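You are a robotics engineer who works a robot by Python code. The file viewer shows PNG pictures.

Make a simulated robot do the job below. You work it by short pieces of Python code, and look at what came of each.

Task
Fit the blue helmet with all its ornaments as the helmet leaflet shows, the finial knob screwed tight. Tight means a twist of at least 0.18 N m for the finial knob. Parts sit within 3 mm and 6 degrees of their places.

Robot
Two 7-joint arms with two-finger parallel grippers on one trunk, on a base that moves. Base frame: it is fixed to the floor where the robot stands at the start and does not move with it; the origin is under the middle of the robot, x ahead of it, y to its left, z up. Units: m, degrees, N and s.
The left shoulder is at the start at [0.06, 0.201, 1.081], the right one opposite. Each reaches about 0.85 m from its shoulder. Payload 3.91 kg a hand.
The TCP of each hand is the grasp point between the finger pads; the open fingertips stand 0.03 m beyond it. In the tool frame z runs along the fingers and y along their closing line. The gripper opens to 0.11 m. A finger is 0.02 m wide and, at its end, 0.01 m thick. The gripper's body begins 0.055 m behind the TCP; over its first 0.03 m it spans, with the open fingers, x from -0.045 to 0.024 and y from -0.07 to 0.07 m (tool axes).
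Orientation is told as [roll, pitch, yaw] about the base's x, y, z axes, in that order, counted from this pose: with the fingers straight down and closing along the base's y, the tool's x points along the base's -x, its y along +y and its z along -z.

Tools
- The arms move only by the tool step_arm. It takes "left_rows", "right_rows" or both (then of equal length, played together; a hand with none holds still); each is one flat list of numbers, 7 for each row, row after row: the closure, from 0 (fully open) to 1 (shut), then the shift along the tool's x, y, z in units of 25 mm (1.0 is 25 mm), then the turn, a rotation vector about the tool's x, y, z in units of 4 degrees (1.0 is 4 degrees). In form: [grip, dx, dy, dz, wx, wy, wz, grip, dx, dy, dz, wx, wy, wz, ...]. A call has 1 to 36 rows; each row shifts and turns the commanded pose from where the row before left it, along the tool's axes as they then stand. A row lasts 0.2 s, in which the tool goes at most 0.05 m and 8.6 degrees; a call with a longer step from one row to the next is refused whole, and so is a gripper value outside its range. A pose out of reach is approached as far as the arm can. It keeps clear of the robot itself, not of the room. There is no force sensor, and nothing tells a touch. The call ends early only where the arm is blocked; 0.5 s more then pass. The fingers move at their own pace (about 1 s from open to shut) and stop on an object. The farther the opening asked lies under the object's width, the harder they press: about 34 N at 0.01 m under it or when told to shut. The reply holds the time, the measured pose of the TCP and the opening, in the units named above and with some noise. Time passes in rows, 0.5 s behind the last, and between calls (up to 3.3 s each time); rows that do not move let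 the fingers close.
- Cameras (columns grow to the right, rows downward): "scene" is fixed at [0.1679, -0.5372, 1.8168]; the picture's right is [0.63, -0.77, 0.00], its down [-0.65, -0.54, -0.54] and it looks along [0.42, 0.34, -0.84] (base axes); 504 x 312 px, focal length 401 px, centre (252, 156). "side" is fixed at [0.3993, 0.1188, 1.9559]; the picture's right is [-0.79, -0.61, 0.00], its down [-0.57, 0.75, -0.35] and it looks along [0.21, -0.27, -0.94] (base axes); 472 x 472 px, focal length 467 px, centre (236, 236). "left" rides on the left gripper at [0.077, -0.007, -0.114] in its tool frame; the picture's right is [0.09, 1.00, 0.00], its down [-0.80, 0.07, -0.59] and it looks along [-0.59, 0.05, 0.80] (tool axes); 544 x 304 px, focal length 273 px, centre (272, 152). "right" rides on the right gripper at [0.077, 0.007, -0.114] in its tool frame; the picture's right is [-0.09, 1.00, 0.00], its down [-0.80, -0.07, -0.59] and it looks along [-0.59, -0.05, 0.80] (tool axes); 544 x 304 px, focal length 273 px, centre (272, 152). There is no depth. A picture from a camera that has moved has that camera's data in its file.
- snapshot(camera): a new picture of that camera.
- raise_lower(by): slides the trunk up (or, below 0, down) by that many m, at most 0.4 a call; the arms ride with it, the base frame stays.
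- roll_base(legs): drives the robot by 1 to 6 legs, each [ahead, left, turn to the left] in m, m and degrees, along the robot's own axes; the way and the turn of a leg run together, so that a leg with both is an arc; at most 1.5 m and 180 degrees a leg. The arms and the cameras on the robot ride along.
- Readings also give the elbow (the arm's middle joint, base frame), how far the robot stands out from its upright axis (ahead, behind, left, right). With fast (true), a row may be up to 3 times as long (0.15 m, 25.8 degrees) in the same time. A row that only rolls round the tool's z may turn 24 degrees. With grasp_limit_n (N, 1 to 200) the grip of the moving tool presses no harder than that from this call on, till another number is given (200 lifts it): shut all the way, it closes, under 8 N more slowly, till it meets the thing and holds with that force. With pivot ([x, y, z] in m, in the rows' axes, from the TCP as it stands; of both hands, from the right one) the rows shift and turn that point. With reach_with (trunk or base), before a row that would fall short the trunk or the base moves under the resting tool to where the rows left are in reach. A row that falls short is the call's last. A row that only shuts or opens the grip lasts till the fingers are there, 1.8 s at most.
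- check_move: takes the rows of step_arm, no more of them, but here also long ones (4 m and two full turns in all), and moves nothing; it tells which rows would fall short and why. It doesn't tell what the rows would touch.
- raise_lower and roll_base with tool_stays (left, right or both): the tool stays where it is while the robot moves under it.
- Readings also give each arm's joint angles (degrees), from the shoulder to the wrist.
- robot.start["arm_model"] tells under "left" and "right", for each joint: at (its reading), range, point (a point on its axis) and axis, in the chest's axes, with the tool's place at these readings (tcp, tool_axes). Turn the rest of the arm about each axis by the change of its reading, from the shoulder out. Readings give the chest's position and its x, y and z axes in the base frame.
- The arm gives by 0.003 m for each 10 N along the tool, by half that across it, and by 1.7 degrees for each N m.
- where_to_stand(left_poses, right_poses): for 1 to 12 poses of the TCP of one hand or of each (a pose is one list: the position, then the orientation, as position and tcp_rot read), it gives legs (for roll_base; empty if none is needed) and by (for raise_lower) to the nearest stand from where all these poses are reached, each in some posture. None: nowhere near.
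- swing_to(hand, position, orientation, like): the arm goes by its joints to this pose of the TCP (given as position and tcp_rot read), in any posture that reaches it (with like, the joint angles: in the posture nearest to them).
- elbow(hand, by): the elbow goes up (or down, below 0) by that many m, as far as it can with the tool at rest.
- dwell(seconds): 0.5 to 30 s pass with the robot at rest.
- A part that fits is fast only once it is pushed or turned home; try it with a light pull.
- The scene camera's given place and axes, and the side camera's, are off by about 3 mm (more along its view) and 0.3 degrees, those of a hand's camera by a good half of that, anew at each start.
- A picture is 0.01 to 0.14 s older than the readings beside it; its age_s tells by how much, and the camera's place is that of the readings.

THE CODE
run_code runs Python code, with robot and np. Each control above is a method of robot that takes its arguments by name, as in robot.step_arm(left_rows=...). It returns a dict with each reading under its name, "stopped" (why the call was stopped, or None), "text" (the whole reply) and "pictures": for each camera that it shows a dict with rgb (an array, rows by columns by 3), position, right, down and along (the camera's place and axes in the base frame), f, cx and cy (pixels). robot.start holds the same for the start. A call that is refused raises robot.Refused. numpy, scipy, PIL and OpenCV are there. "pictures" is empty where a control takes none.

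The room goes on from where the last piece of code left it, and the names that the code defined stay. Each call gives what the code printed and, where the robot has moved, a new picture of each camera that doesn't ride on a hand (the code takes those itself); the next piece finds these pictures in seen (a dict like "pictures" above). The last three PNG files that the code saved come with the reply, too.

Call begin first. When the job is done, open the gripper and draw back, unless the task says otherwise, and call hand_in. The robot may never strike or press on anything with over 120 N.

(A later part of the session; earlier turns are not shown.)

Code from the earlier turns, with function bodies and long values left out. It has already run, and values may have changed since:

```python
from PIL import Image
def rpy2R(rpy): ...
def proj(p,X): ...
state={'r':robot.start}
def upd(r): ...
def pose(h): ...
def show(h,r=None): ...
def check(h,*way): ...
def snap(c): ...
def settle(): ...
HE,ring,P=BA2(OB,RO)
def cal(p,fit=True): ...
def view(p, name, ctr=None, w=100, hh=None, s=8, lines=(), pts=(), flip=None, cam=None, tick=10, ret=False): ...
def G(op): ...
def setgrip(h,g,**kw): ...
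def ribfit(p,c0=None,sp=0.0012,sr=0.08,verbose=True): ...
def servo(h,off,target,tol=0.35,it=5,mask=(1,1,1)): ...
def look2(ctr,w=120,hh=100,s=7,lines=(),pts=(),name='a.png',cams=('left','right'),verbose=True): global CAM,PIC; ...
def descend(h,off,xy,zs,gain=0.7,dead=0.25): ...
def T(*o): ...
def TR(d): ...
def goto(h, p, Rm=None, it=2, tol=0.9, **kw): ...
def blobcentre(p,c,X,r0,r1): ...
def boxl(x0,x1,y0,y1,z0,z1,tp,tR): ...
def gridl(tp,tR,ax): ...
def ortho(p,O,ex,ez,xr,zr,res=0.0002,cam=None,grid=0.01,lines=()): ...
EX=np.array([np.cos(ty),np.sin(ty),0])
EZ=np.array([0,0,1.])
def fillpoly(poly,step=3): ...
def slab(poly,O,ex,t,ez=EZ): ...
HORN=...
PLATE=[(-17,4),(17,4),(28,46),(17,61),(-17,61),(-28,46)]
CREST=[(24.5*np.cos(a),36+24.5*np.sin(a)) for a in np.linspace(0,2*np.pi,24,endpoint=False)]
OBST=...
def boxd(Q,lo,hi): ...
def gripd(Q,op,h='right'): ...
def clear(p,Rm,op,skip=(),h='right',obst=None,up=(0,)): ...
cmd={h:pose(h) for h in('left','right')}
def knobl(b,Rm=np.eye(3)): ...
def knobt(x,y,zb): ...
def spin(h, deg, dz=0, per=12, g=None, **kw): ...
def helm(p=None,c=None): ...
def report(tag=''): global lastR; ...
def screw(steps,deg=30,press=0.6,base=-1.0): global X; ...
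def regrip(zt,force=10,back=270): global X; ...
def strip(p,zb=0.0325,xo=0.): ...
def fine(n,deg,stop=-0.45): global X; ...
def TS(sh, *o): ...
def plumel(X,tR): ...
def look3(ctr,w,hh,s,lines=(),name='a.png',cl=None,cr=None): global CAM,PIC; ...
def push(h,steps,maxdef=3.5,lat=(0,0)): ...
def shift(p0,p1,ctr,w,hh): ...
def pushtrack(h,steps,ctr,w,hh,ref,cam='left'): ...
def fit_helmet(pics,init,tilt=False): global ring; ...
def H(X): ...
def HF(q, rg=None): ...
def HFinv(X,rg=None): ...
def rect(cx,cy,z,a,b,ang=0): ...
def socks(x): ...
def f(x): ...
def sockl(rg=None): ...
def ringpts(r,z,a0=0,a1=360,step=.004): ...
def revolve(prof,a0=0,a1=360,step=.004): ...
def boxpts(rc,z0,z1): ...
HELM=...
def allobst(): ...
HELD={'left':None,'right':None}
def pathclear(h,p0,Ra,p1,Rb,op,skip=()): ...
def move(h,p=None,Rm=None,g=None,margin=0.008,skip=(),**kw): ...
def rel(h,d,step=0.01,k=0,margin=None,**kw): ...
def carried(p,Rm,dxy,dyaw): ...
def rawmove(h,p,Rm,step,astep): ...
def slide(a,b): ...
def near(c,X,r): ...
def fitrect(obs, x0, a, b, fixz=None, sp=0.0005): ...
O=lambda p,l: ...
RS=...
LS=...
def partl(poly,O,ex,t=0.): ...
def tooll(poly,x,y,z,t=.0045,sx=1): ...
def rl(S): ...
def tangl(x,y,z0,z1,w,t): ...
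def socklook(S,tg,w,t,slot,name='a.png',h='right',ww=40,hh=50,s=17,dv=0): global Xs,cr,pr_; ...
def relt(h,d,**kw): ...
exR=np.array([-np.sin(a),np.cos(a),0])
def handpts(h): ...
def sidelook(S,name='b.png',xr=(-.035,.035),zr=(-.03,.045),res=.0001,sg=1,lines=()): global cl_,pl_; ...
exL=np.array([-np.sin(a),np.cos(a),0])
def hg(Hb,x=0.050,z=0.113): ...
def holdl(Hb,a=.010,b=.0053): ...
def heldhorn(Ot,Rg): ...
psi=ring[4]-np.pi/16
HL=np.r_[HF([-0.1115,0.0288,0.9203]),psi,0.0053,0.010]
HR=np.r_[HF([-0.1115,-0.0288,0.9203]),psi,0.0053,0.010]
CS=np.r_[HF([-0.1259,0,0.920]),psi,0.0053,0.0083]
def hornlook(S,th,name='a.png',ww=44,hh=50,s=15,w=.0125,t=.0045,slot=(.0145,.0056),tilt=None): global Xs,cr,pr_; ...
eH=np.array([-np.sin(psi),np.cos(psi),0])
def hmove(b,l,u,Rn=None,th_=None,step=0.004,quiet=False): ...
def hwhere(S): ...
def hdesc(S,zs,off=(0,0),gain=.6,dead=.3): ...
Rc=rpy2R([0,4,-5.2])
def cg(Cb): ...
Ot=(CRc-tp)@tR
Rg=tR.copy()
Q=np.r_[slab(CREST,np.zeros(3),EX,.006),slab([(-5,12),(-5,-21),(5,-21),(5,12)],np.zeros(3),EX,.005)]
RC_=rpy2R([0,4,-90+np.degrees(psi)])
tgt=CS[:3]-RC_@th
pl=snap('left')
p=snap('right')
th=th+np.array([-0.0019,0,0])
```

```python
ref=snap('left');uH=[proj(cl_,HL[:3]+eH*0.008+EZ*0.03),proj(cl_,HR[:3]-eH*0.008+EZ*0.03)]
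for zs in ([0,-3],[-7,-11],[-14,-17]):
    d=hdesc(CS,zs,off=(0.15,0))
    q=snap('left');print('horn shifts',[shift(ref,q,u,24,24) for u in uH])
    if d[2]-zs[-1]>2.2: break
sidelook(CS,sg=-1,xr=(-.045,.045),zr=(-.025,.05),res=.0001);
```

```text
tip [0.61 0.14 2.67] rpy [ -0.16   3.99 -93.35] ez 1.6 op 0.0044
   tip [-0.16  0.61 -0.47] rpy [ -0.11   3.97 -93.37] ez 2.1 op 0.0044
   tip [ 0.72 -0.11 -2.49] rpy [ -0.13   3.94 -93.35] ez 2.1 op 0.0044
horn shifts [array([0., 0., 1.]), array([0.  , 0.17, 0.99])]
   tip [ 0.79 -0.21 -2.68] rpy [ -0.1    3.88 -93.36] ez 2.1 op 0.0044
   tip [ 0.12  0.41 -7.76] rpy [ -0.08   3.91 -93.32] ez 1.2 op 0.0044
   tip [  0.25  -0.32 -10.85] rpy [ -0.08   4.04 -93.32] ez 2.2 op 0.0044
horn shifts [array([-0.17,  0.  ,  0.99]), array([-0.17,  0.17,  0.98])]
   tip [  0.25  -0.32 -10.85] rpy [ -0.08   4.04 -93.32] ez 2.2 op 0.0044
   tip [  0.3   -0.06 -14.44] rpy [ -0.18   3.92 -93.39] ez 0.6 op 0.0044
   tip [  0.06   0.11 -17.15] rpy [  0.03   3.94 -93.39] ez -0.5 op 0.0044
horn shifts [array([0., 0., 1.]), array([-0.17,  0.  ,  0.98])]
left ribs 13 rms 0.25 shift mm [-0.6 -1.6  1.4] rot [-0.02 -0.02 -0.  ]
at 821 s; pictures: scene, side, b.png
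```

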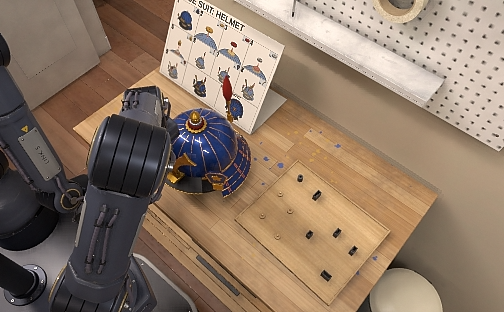

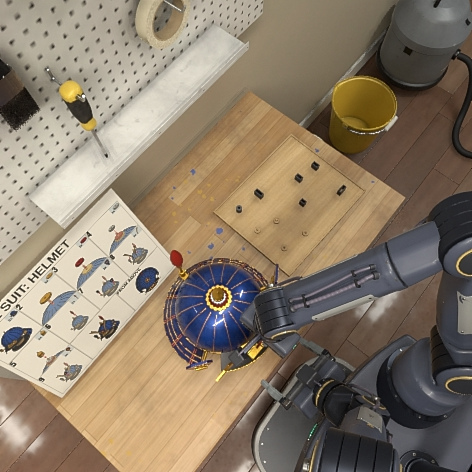

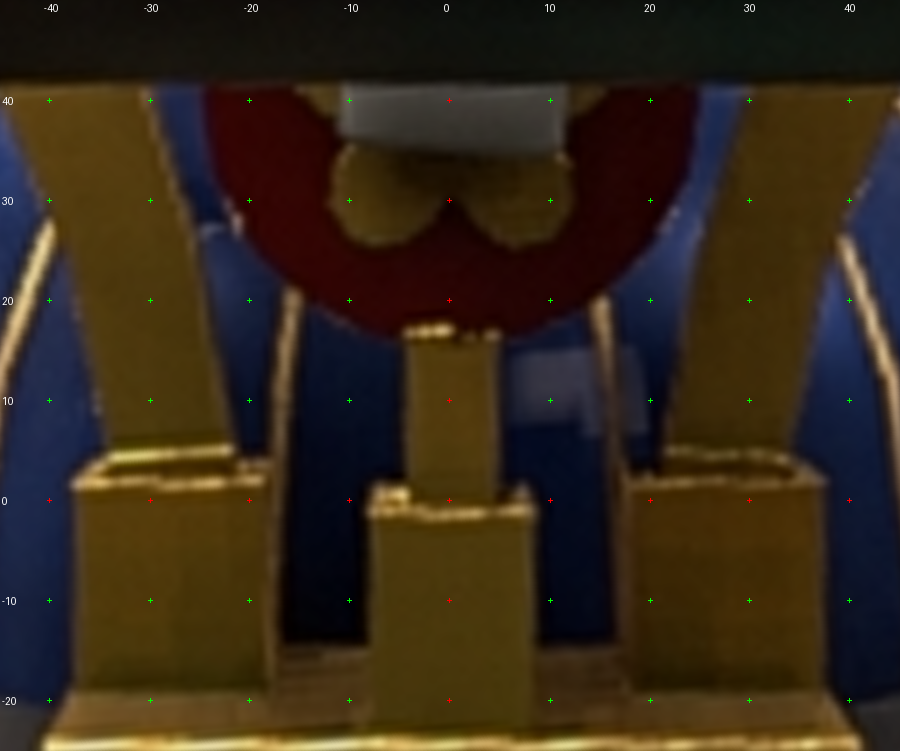

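```python
for i,u in enumerate((2.5,2,1.5,1.5,1.5,1.2,1.2)):
    hmove(0,0,-u,quiet=True,step=0.003);d=hwhere(CS)
    if pose('right')[0][2]-cmd['right'][0][2]>0.0048: break
q=snap('left');print('horn shifts',[shift(ref,q,u,24,24) for u in uH])
sidelook(CS,sg=-1,xr=(-.045,.045),zr=(-.025,.05),res=.0001);
```

```text
tip [ -0.36  -0.26 -19.53] rpy [ -0.11   3.92 -93.35] ez 0.9 op 0.0044
   tip [ -0.27  -0.37 -21.29] rpy [ -0.09   3.88 -93.35] ez 0.4 op 0.0044
   tip [ -0.4   -0.03 -22.24] rpy [ -0.13   3.96 -93.39] ez 2.1 op 0.0044
   tip [ -0.48   0.38 -22.21] rpy [ -0.13   3.91 -93.38] ez 3.6 op 0.0044
   tip [ -0.19   0.22 -22.51] rpy [ -0.04   4.01 -93.4 ] ez 5.0 op 0.0044
horn shifts [array([ 0.  , -0.17,  0.98]), array([0.  , 0.17, 0.97])]
left ribs 11 rms 0.25 shift mm [-0.5 -1.6  1.3] rot [-0.01 -0.02 -0.  ]
at 823 s; pictures: scene, side, b.png
```

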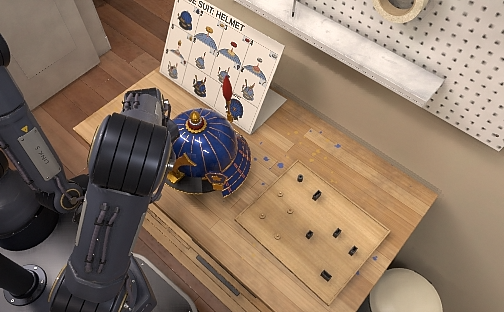

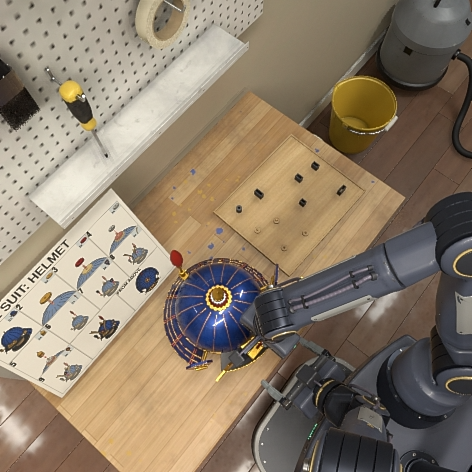

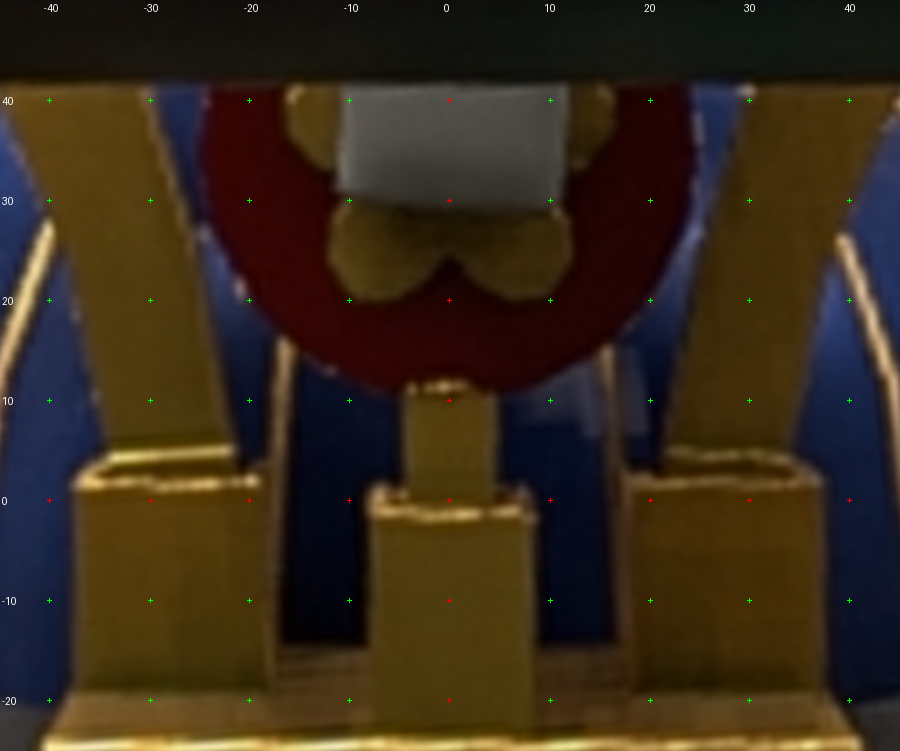

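```python
hmove(0,0,4.2,quiet=True);hwhere(CS)
setgrip('right',G(0.010));setgrip('right',G(0.020));HELD['right']=None
HELM['crest']=HFinv(slab(CREST,CS[:3]-[0,0,.001],eH,.007))
rel('right',[0,0,40],step=0.008)
hornlook(CS,th,w=.009,slot=(.011,.0056),ww=90,hh=120,s=7)
move('right',np.r_[cmd['right'][0][:2],1.19],step=0.02)
settle()
sidelook(CS,sg=-1,xr=(-.045,.045),zr=(-.025,.05),res=.0001);
```

```text
tip [ -0.19   0.2  -22.4 ] rpy [ -0.11   3.95 -93.39] ez 1.0 op 0.0044
right opening 0.01 [0.4323, -0.0228, 0.9809] [0.0, 3.9, -93.4] None
right opening 0.0201 [0.4319, -0.0229, 0.9814] [-0.1, 3.9, -93.4] None
right [0.4334, -0.0228, 1.0195] [-0.1, 3.9, -93.4] err [1.1 0.7 0.4] [-0.1  0.2  0.1] op 0.0201 J [-22.7, 27.4, 13.7, 108.4, -23.5, 56.8, 143.7] t 828.0
right ribs 93 rms 0.12 shift mm [1.  1.7 0.2] rot [ 0.16  0.   -0.06]
tip-socket (back,left,up) [-0.62  0.56 18.84] rpy [ -0.1    4.   -93.36]
[clear (0.0112, 'crest', 'tip', np.float64(0.0)) ] right [0.4326, -0.0251, 1.1894] [-0.1, 3.9, -93.4] err [ 0.3 -1.6 -0.6] [-0.1  0.2  0.1] op 0.0201 J [-27.6, 18.6, 16.3, 87.1, -16.9, 86.4, 139.5] t 830.2
left ribs 12 rms 0.27 shift mm [-0.6 -1.6  1.5] rot [-0.02 -0.02 -0.  ]
at 831 s; pictures: scene, side, a.png, b.png
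```

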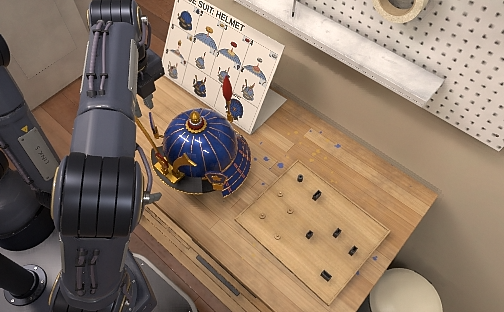

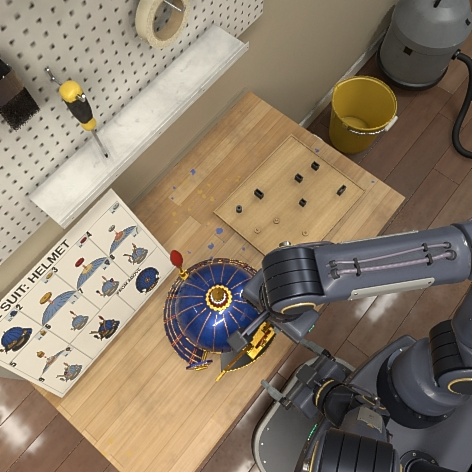

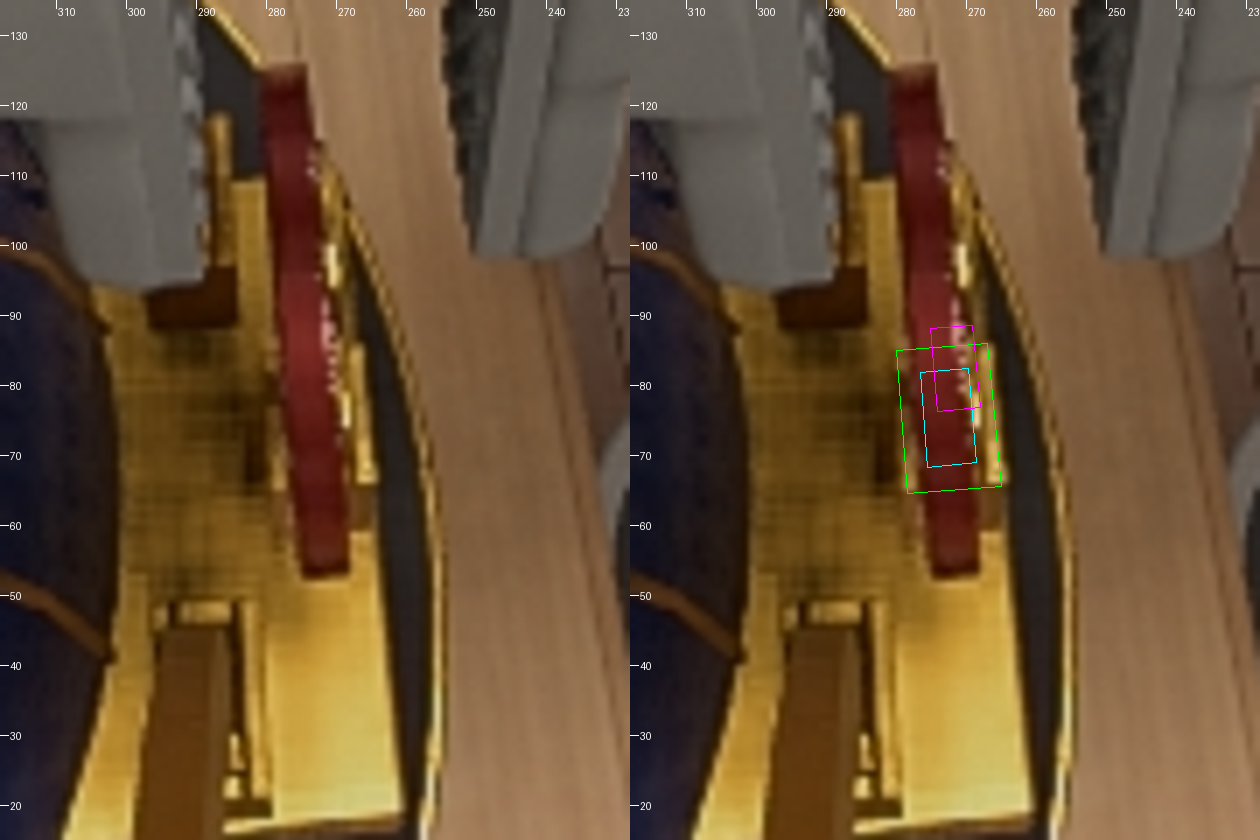

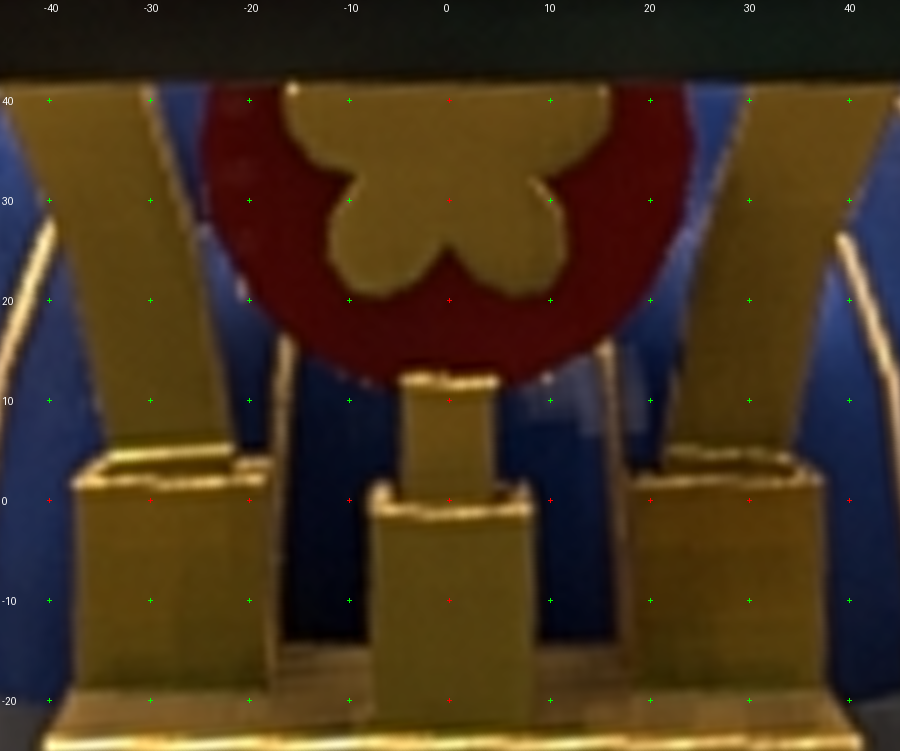

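```python
OBST.pop('lefthand')
move('right',[0.45,-0.25,1.20],[0,0,-60],step=0.025)
wayL=[([0.345,0.0,0.965],[0,-35,-10]),([0.345,0.09,0.98],[0,-25,-25]),([0.36,0.20,1.00],[0,-20,-38]),([0.40,0.30,1.08],[0,-15,-50])]
check('left',*wayL)
p0,Ra=cmd['left']
for P,o in wayL:
    print(pathclear('left',p0,Ra,np.array(P),rpy2R(o),0.11));p0,Ra=np.array(P),rpy2R(o)
```

```text
[clear (0.0888, 'hornR', 'tip', np.float64(0.35)) ] right [0.4499, -0.2482, 1.2008] [-0.4, 0.0, -60.2] err [-0.1  1.8  0.8] [-0.2  0.3 -0.2] op 0.0201 J [-5.7, 4.3, 6.6, 88.6, -20.2, 91.7, 72.6] t 833.8
every row is in reach
(0.0607, 'crest', 'tip', np.float64(0.0))
(0.0695, 'crest', 'tip', np.float64(0.0))
(0.0778, 'hornL', 'block', np.float64(0.22))
(0.1051, 'hornL', 'block', np.float64(0.0))
at 834 s; pictures: scene, side
```

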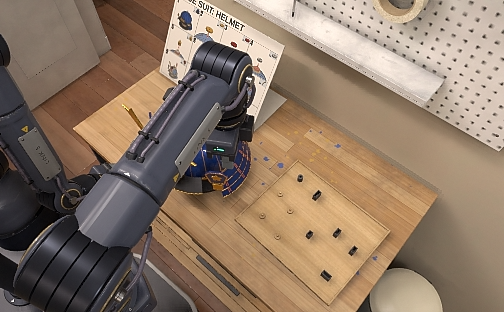

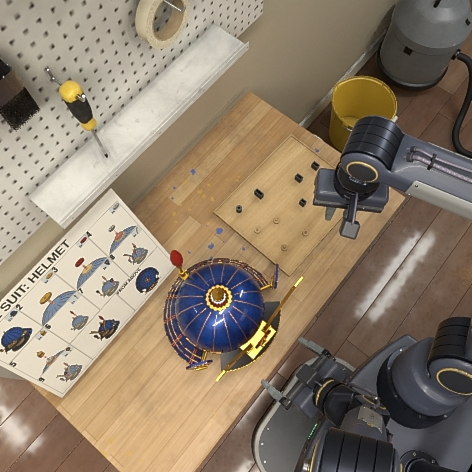

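```python
for P,o in wayL:
    move('left',P,o,step=0.02);print('   elbow',state['r']['left_elbow'])
settle();pl=snap('left');Image.fromarray(np.asarray(pl['rgb']).astype('uint8')).rotate(180).resize((1088,608),Image.BICUBIC).save('a.png')
check('left',([0.38,0.25,1.06],[0,-50,-58]))
check('right',([0.46,-0.36,1.10],[0,-20,60]),([0.50,-0.30,1.03],[0,-55,80]))
```

```text
[clear (0.0607, 'crest', 'tip', np.float64(0.0)) ] left [0.3461, 0.002, 0.9656] [0.0, -34.9, -10.1] err [1.1 2.  0.6] [ 0.   0.1 -0.1] op 0.1099 J [-50.4, 29.0, 10.2, 141.4, -89.3, 40.4, 128.5] t 834.7
   elbow [0.2246, 0.1832, 1.3971]
[clear (0.069, 'crest', 'tip', np.float64(0.0)) ] left [0.3444, 0.0898, 0.979] [-0.2, -24.9, -24.8] err [-0.6 -0.2 -1. ] [-0.1  0.2  0.1] op 0.1099 J [-28.7, 7.0, 5.9, 147.4, -62.4, 23.0, 63.6] t 836.8
   elbow [0.1572, 0.2981, 1.4003]
[clear (0.0779, 'hornL', 'block', np.float64(0.22)) ] left [0.3616, 0.1988, 1.0011] [-0.1, -20.1, -38.0] err [ 1.6 -1.2  1.1] [-0.1 -0.  -0. ] op 0.1099 J [-13.1, -7.3, -12.3, 140.6, -16.8, 31.9, -26.9] t 838.5
   elbow [0.0785, 0.3266, 1.3935]
[clear (0.1045, 'hornL', 'block', np.float64(0.0)) ] left [0.3995, 0.2999, 1.08] [-0.2, -14.8, -50.2] err [-0.5 -0.1  0. ] [ 0.   0.3 -0.3] op 0.1099 J [-11.3, -8.1, -23.0, 116.3, -10.8, 60.5, -59.2] t 840.5
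   elbow [0.0753, 0.324, 1.3939]
every row is in reach
every row is in reach
at 841 s; pictures: scene, side, a.png
```

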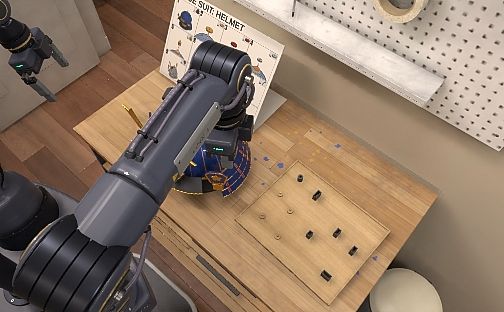

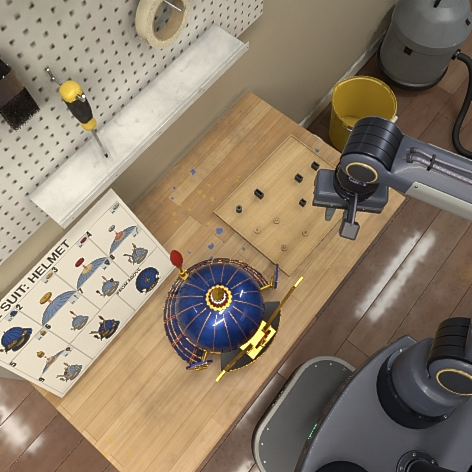

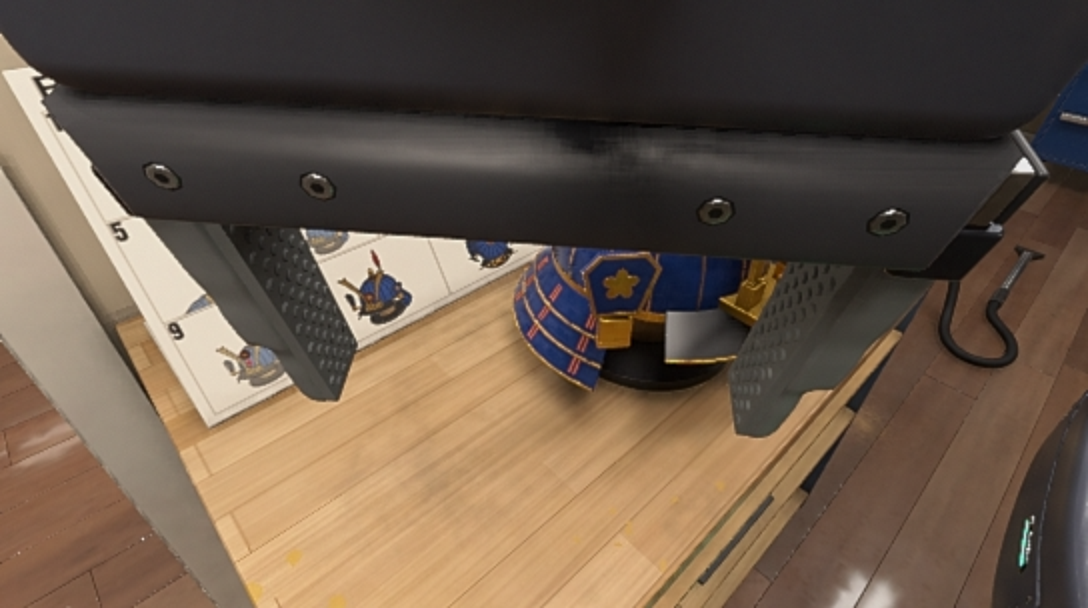

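```python
c=cal(pl);print(c['position'])
for (x,y) in [(0,165),(255,608),(0,290),(175,608),(115,325)]:
    u,v=544-x/2,304-y/2
    d=np.array(c['right'])*(u-c['cx'])/c['f']+np.array(c['down'])*(v-c['cy'])/c['f']+np.array(c['along'])
    print((x,y),'az',np.degrees(np.arctan2(d[1],d[0])).round(1),'el',np.degrees(np.arctan2(d[2],np.hypot(d[0],d[1]))).round(1),'on bench',(c['position']+d*(0.78-c['position'][2])/d[2]).round(3),'on floor',(c['position']+d*(-c['position'][2])/d[2]).round(3))
Image.fromarray(np.asarray(seen['scene']['rgb']).astype('uint8')).resize((1512,936),Image.BICUBIC).save('a.png')
Image.fromarray(np.asarray(seen['side']['rgb']).astype('uint8')).resize((1180,1180),Image.BICUBIC).save('b.png')
```

```text
[0.3291 0.373  1.1672]
(0, 165) az 0.9 el -18.2 on bench [1.51  0.392 0.78 ] on floor [3.889 0.43  0.   ]
(255, 608) az 3.7 el -58.1 on bench [0.569 0.388 0.78 ] on floor [1.054 0.42  0.   ]
(0, 290) az 5.5 el -26.3 on bench [1.108 0.447 0.78 ] on floor [2.677 0.597 0.   ]
(175, 608) az 10.7 el -53.9 on bench [0.606 0.425 0.78 ] on floor [1.165 0.531 0.   ]
(115, 325) az -0.0 el -31.8 on bench [0.953 0.373 0.78 ] on floor [2.209 0.373 0.   ]
at 841 s; pictures: a.png, b.png
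```

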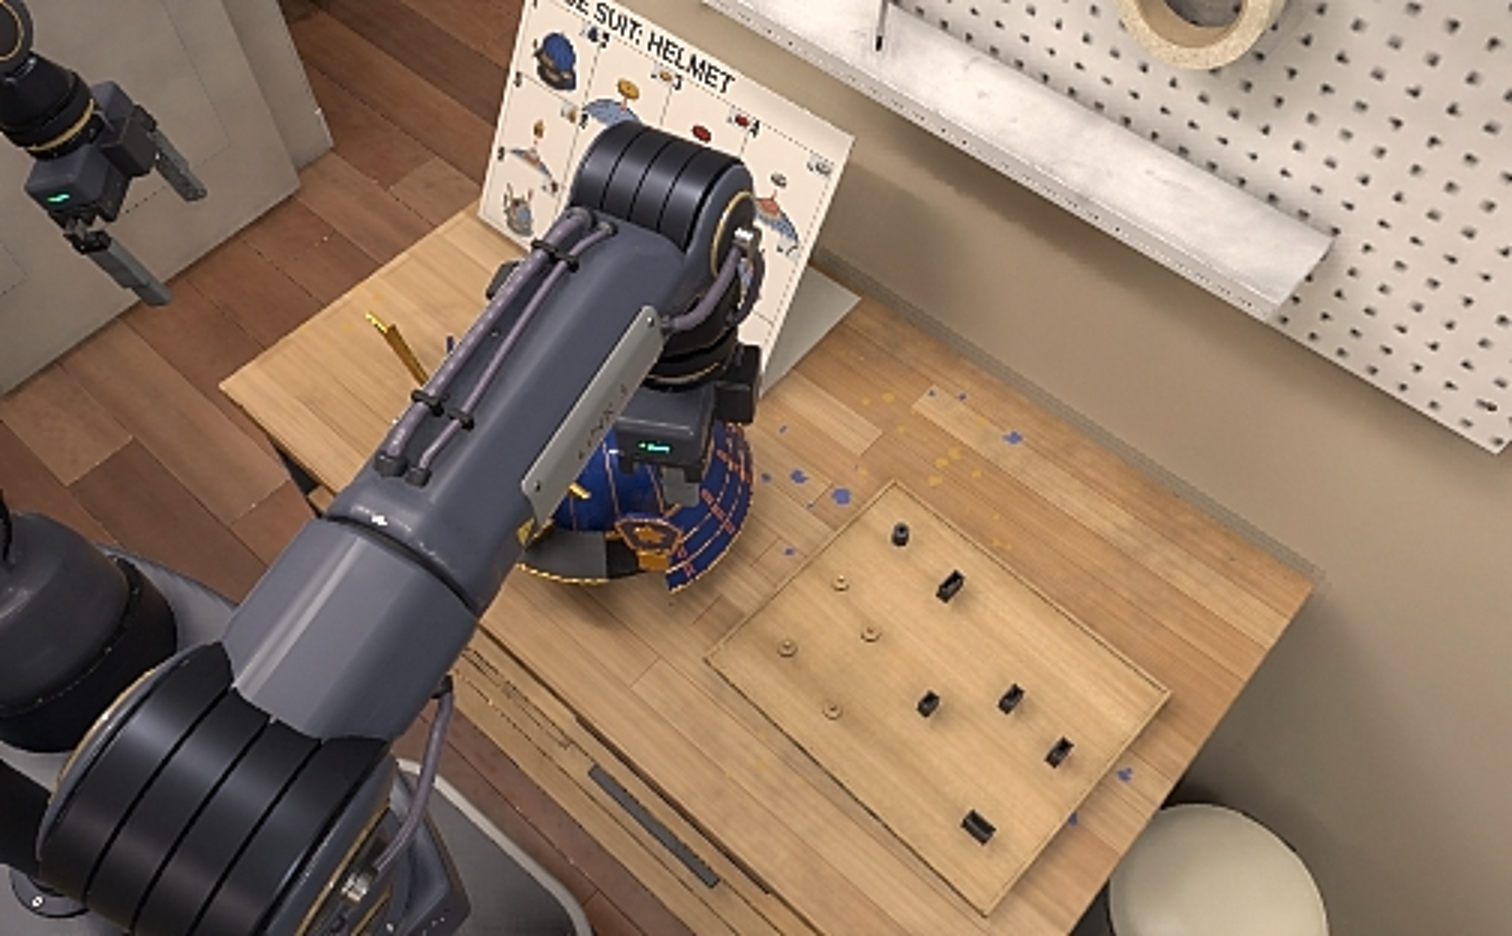

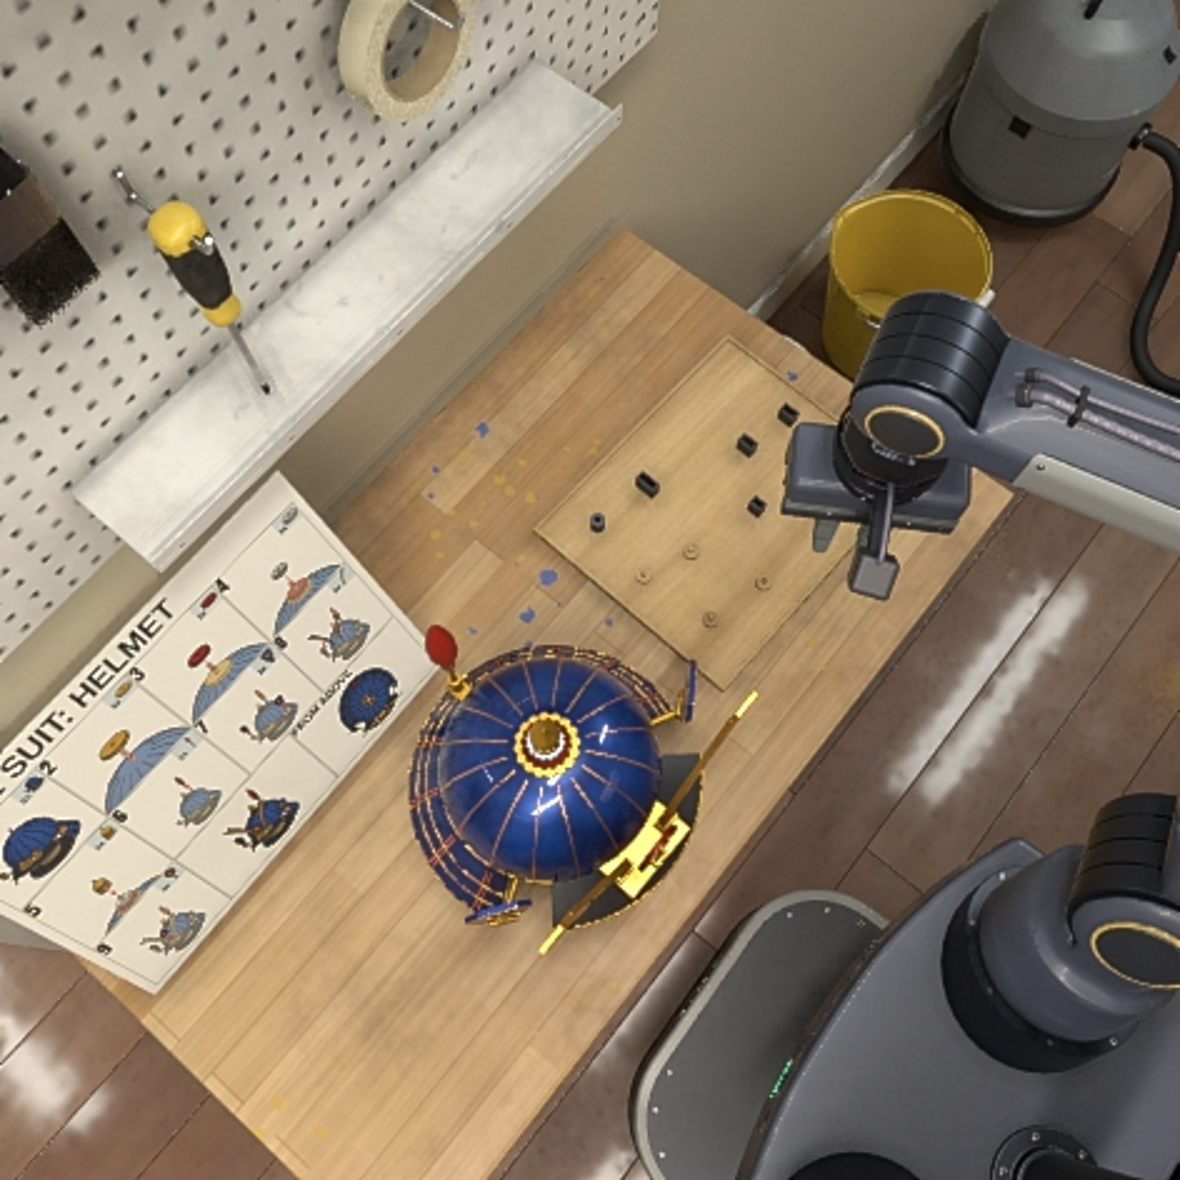

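```python
move('left',[0.385,0.23,1.06],[0,-50,-58],step=0.02)
move('right',[0.46,-0.36,1.12],[0,-15,30],step=0.025)
move('right',[0.50,-0.30,1.05],[0,-55,80],step=0.02)
settle();pl=snap('left');pr=snap('right')
Image.fromarray(np.asarray(pl['rgb']).astype('uint8')).rotate(180).resize((1360,760),Image.BICUBIC).save('a.png')
Image.fromarray(np.asarray(pr['rgb']).astype('uint8')).rotate(180).resize((1360,760),Image.BICUBIC).save('b.png')
```

```text
[clear (9,) ] left [0.3849, 0.2313, 1.0591] [0.4, -50.2, -58.5] err [-0.1  1.3 -0.9] [-0.  -0.3 -0.2] op 0.1099 J [-20.6, -11.7, -47.5, 131.8, 32.5, 48.7, -110.2] t 842.6
[clear (9,) ] right [0.4586, -0.3594, 1.1215] [-0.3, -15.2, 29.9] err [-1.4  0.6  1.5] [-0.2 -0.3 -0.2] op 0.0201 J [8.6, -0.4, -8.6, 99.7, -8.6, 64.4, -47.0] t 846.8
[clear (9,) ] right [0.5005, -0.3007, 1.0497] [-0.1, -55.2, 80.1] err [ 0.5 -0.7 -0.3] [ 0.2 -0.1  0. ] op 0.0201 J [26.2, 23.2, -7.5, 93.2, 37.0, 79.7, -127.3] t 849.6
at 850 s; pictures: scene, side, a.png, b.png
```

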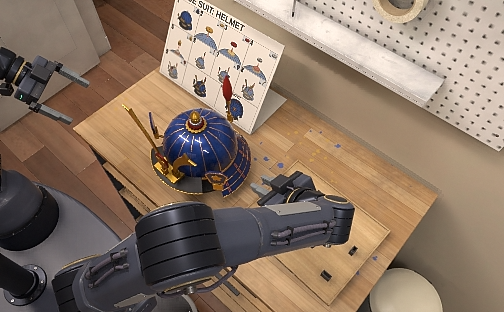

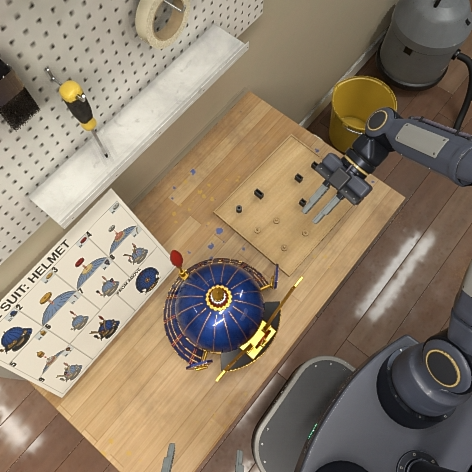

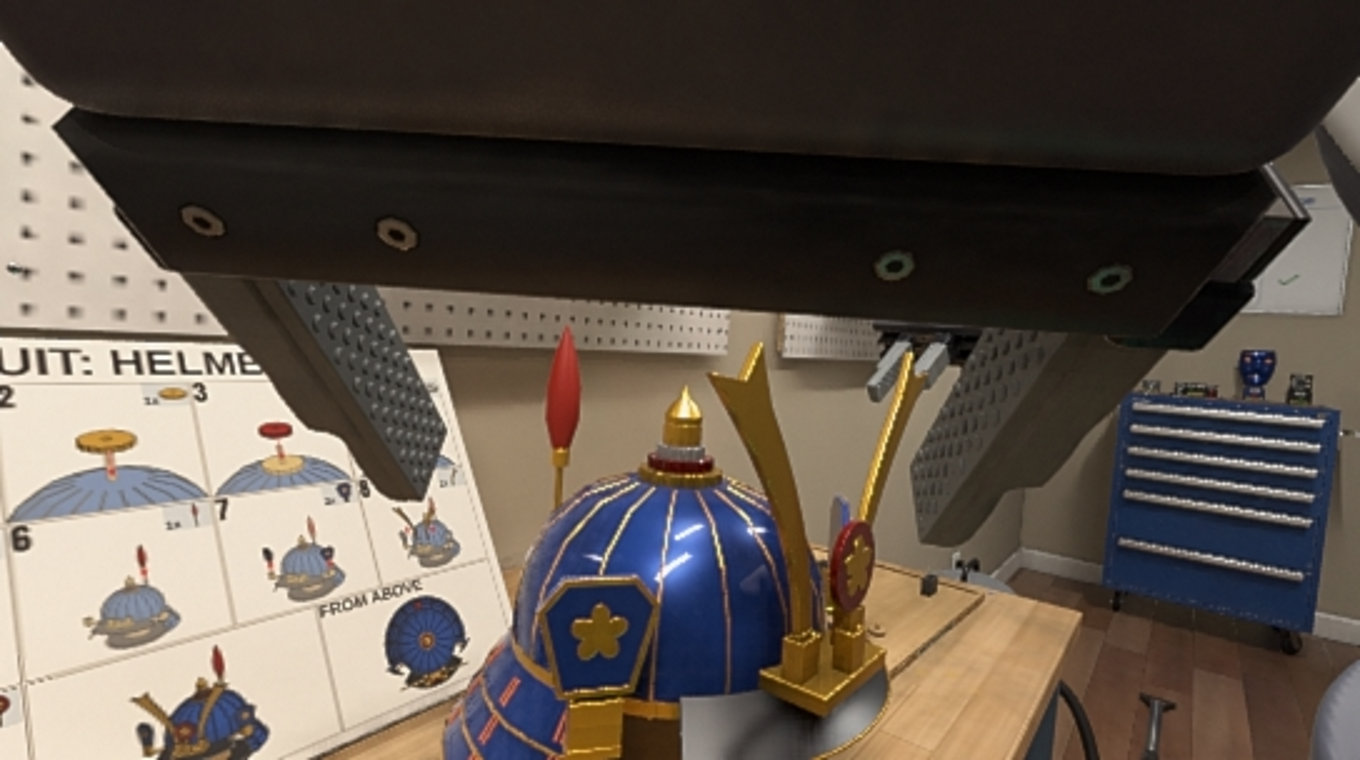

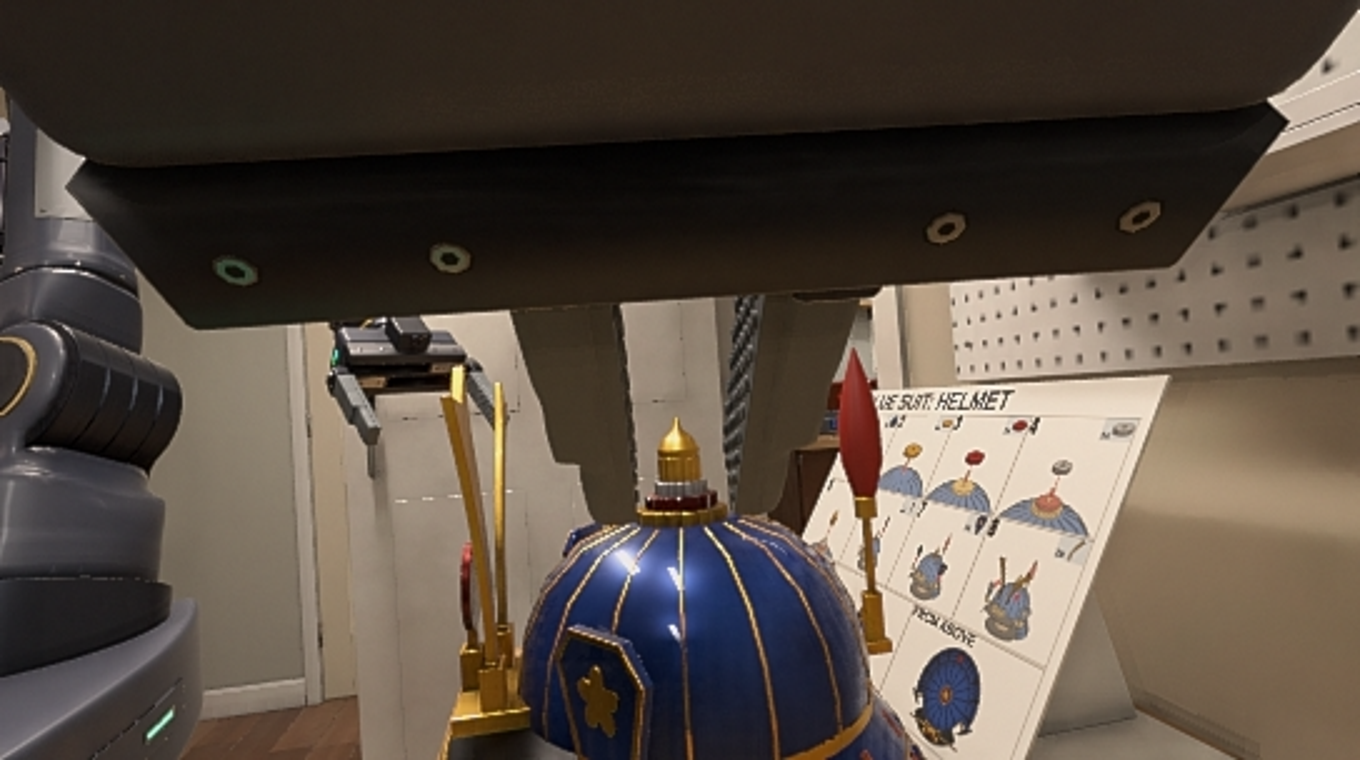

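```python
cl=ribfit(pl);cr=ribfit(pr)
PT=HF([0.116,0,0]);print(PT)
Lp=[np.array([[PT[0],PT[1],0.90],[PT[0],PT[1],1.08]])]
Lk=[np.array([[ring[0],ring[1],0.98],[ring[0],ring[1],1.045]])]
def leanl(poly,O,ex,deg,t=0):
    a=np.radians(deg);q=np.array(poly+poly[:1])/1e3+[0,.021];q=np.c_[q[:,0]*np.cos(a)+q[:,1]*np.sin(a),-q[:,0]*np.sin(a)+q[:,1]*np.cos(a)-.021]
    return [O+q[:,:1]*ex+q[:,1:]*EZ]
dz=np.array([0,0,.001])
L=Lp+Lk+partl(HORN,HL[:3]-dz,eH)+partl(HORN,HR[:3]-dz,-eH)+partl(CREST,CS[:3]-dz,eH)+partl(PLATE,LS[:3]-2*dz,exL)+partl(PLATE,RS[:3]-2*dz,exR)
view(pl,'a.png',HF([-0.02,0,0.985]),190,180,6,lines=L,cam=cl);view(pr,'b.png',HF([-0.0,0,0.985]),220,180,6,lines=L,cam=cr);
```

```text
left ribs 67 rms 0.18 shift mm [-0.1  0.2 -0.6] rot [ 0.02  0.03 -0.05]
right ribs 76 rms 0.18 shift mm [-0.  -0.1 -0.8] rot [0.02 0.   0.01]
[ 0.6749 -0.036   0.    ]
at 850 s; pictures: a.png, b.png
```

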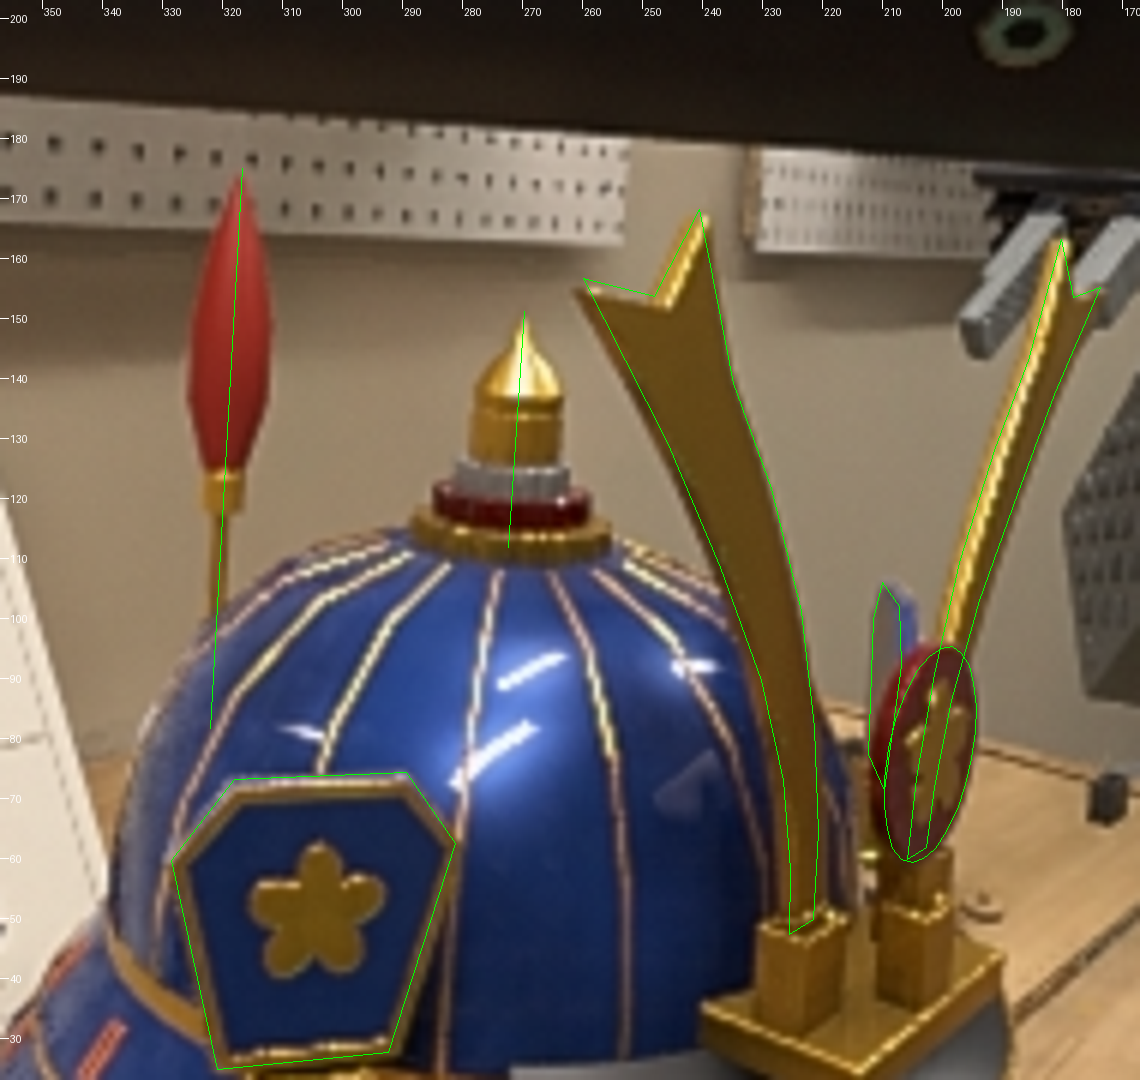

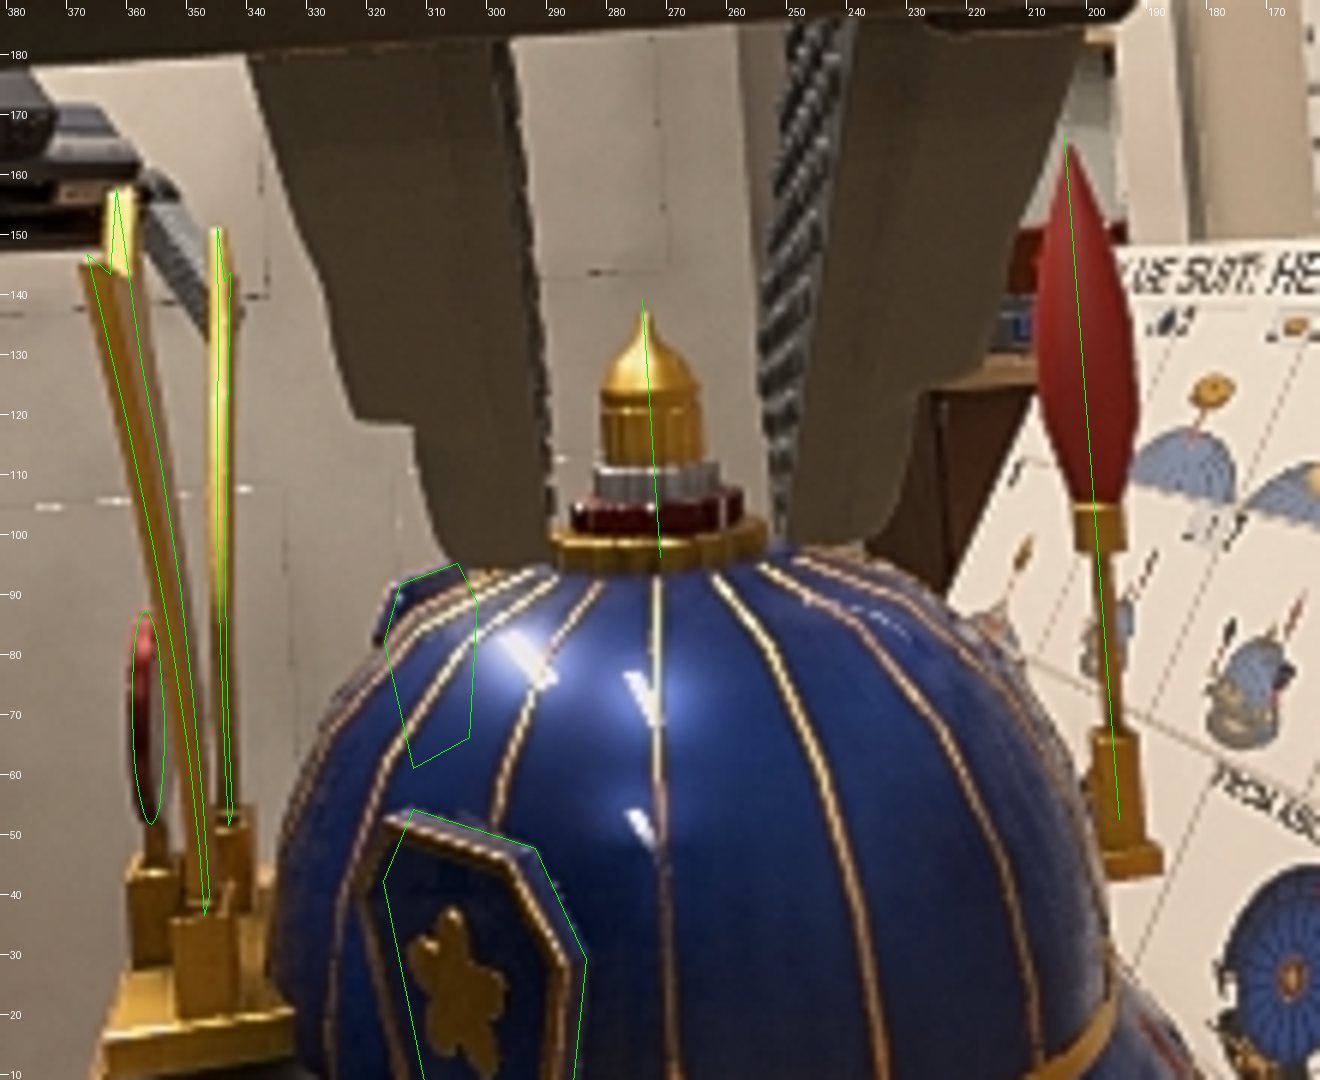

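```python
fit_helmet([pl,pr],ring[[0,1,4]],tilt=True)
move('right',[0.47,-0.38,1.13],[0,-20,40],step=0.025)
move('right',[0.38,-0.38,1.20],[0,0,0],g=0.0,step=0.025)
move('left',[0.38,0.30,1.18],[0,-10,-25],step=0.025)
r=upd(robot.dwell(seconds=3));show('left');show('right')
s=snap('side');sc=snap('scene')
view(s,'a.png',(222,310),190,190,5,tick=0);view(sc,'b.png',(195,140),190,150,6,tick=0);
```

```text
n [69, 76] rms 0.45 centre [ 0.5593 -0.0293] shift mm [-0.7 -1.9] turn -1.15 tilt [ 0.18 -0.18] dz 0.9
[clear (9,) ] right [0.4706, -0.3818, 1.1317] [0.0, -20.1, 40.0] err [ 0.6 -1.8  1.7] [ 0.1 -0.1 -0. ] op 0.0201 J [11.7, 2.0, -11.8, 93.9, 0.4, 67.5, -66.3] t 852.4
[clear (9,) ] right [0.3789, -0.3783, 1.2011] [-0.3, 0.0, -0.2] err [-1.1  1.7  1.1] [-0.3  0.  -0.2] op 0.11 J [8.3, -7.9, -2.9, 92.1, -20.4, 91.6, -12.5] t 854.4
[clear (9,) ] left [0.3818, 0.2973, 1.1773] [-0.2, -10.0, -24.9] err [ 1.8 -2.7 -2.7] [-0.2  0.1  0.1] op 0.1099 J [0.2, -14.3, -0.4, 105.6, -15.7, 79.6, -25.4] t 856.7
left [0.382, 0.2976, 1.1777] [-0.2, -10.2, -25.0] open 0.1099 J [0.1, -14.3, -0.6, 105.5, -15.6, 79.6, -25.6] elb [0.0365, 0.3141, 1.3869] stop None t 859.7
right [0.3792, -0.3793, 1.2002] [-0.3, 0.3, 0.0] open 0.11 J [8.2, -7.8, -2.9, 92.0, -20.4, 91.7, -12.6] elb [0.075, -0.3112, 1.3971] stop None t 859.7
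at 860 s; pictures: scene, side, a.png, b.png
```

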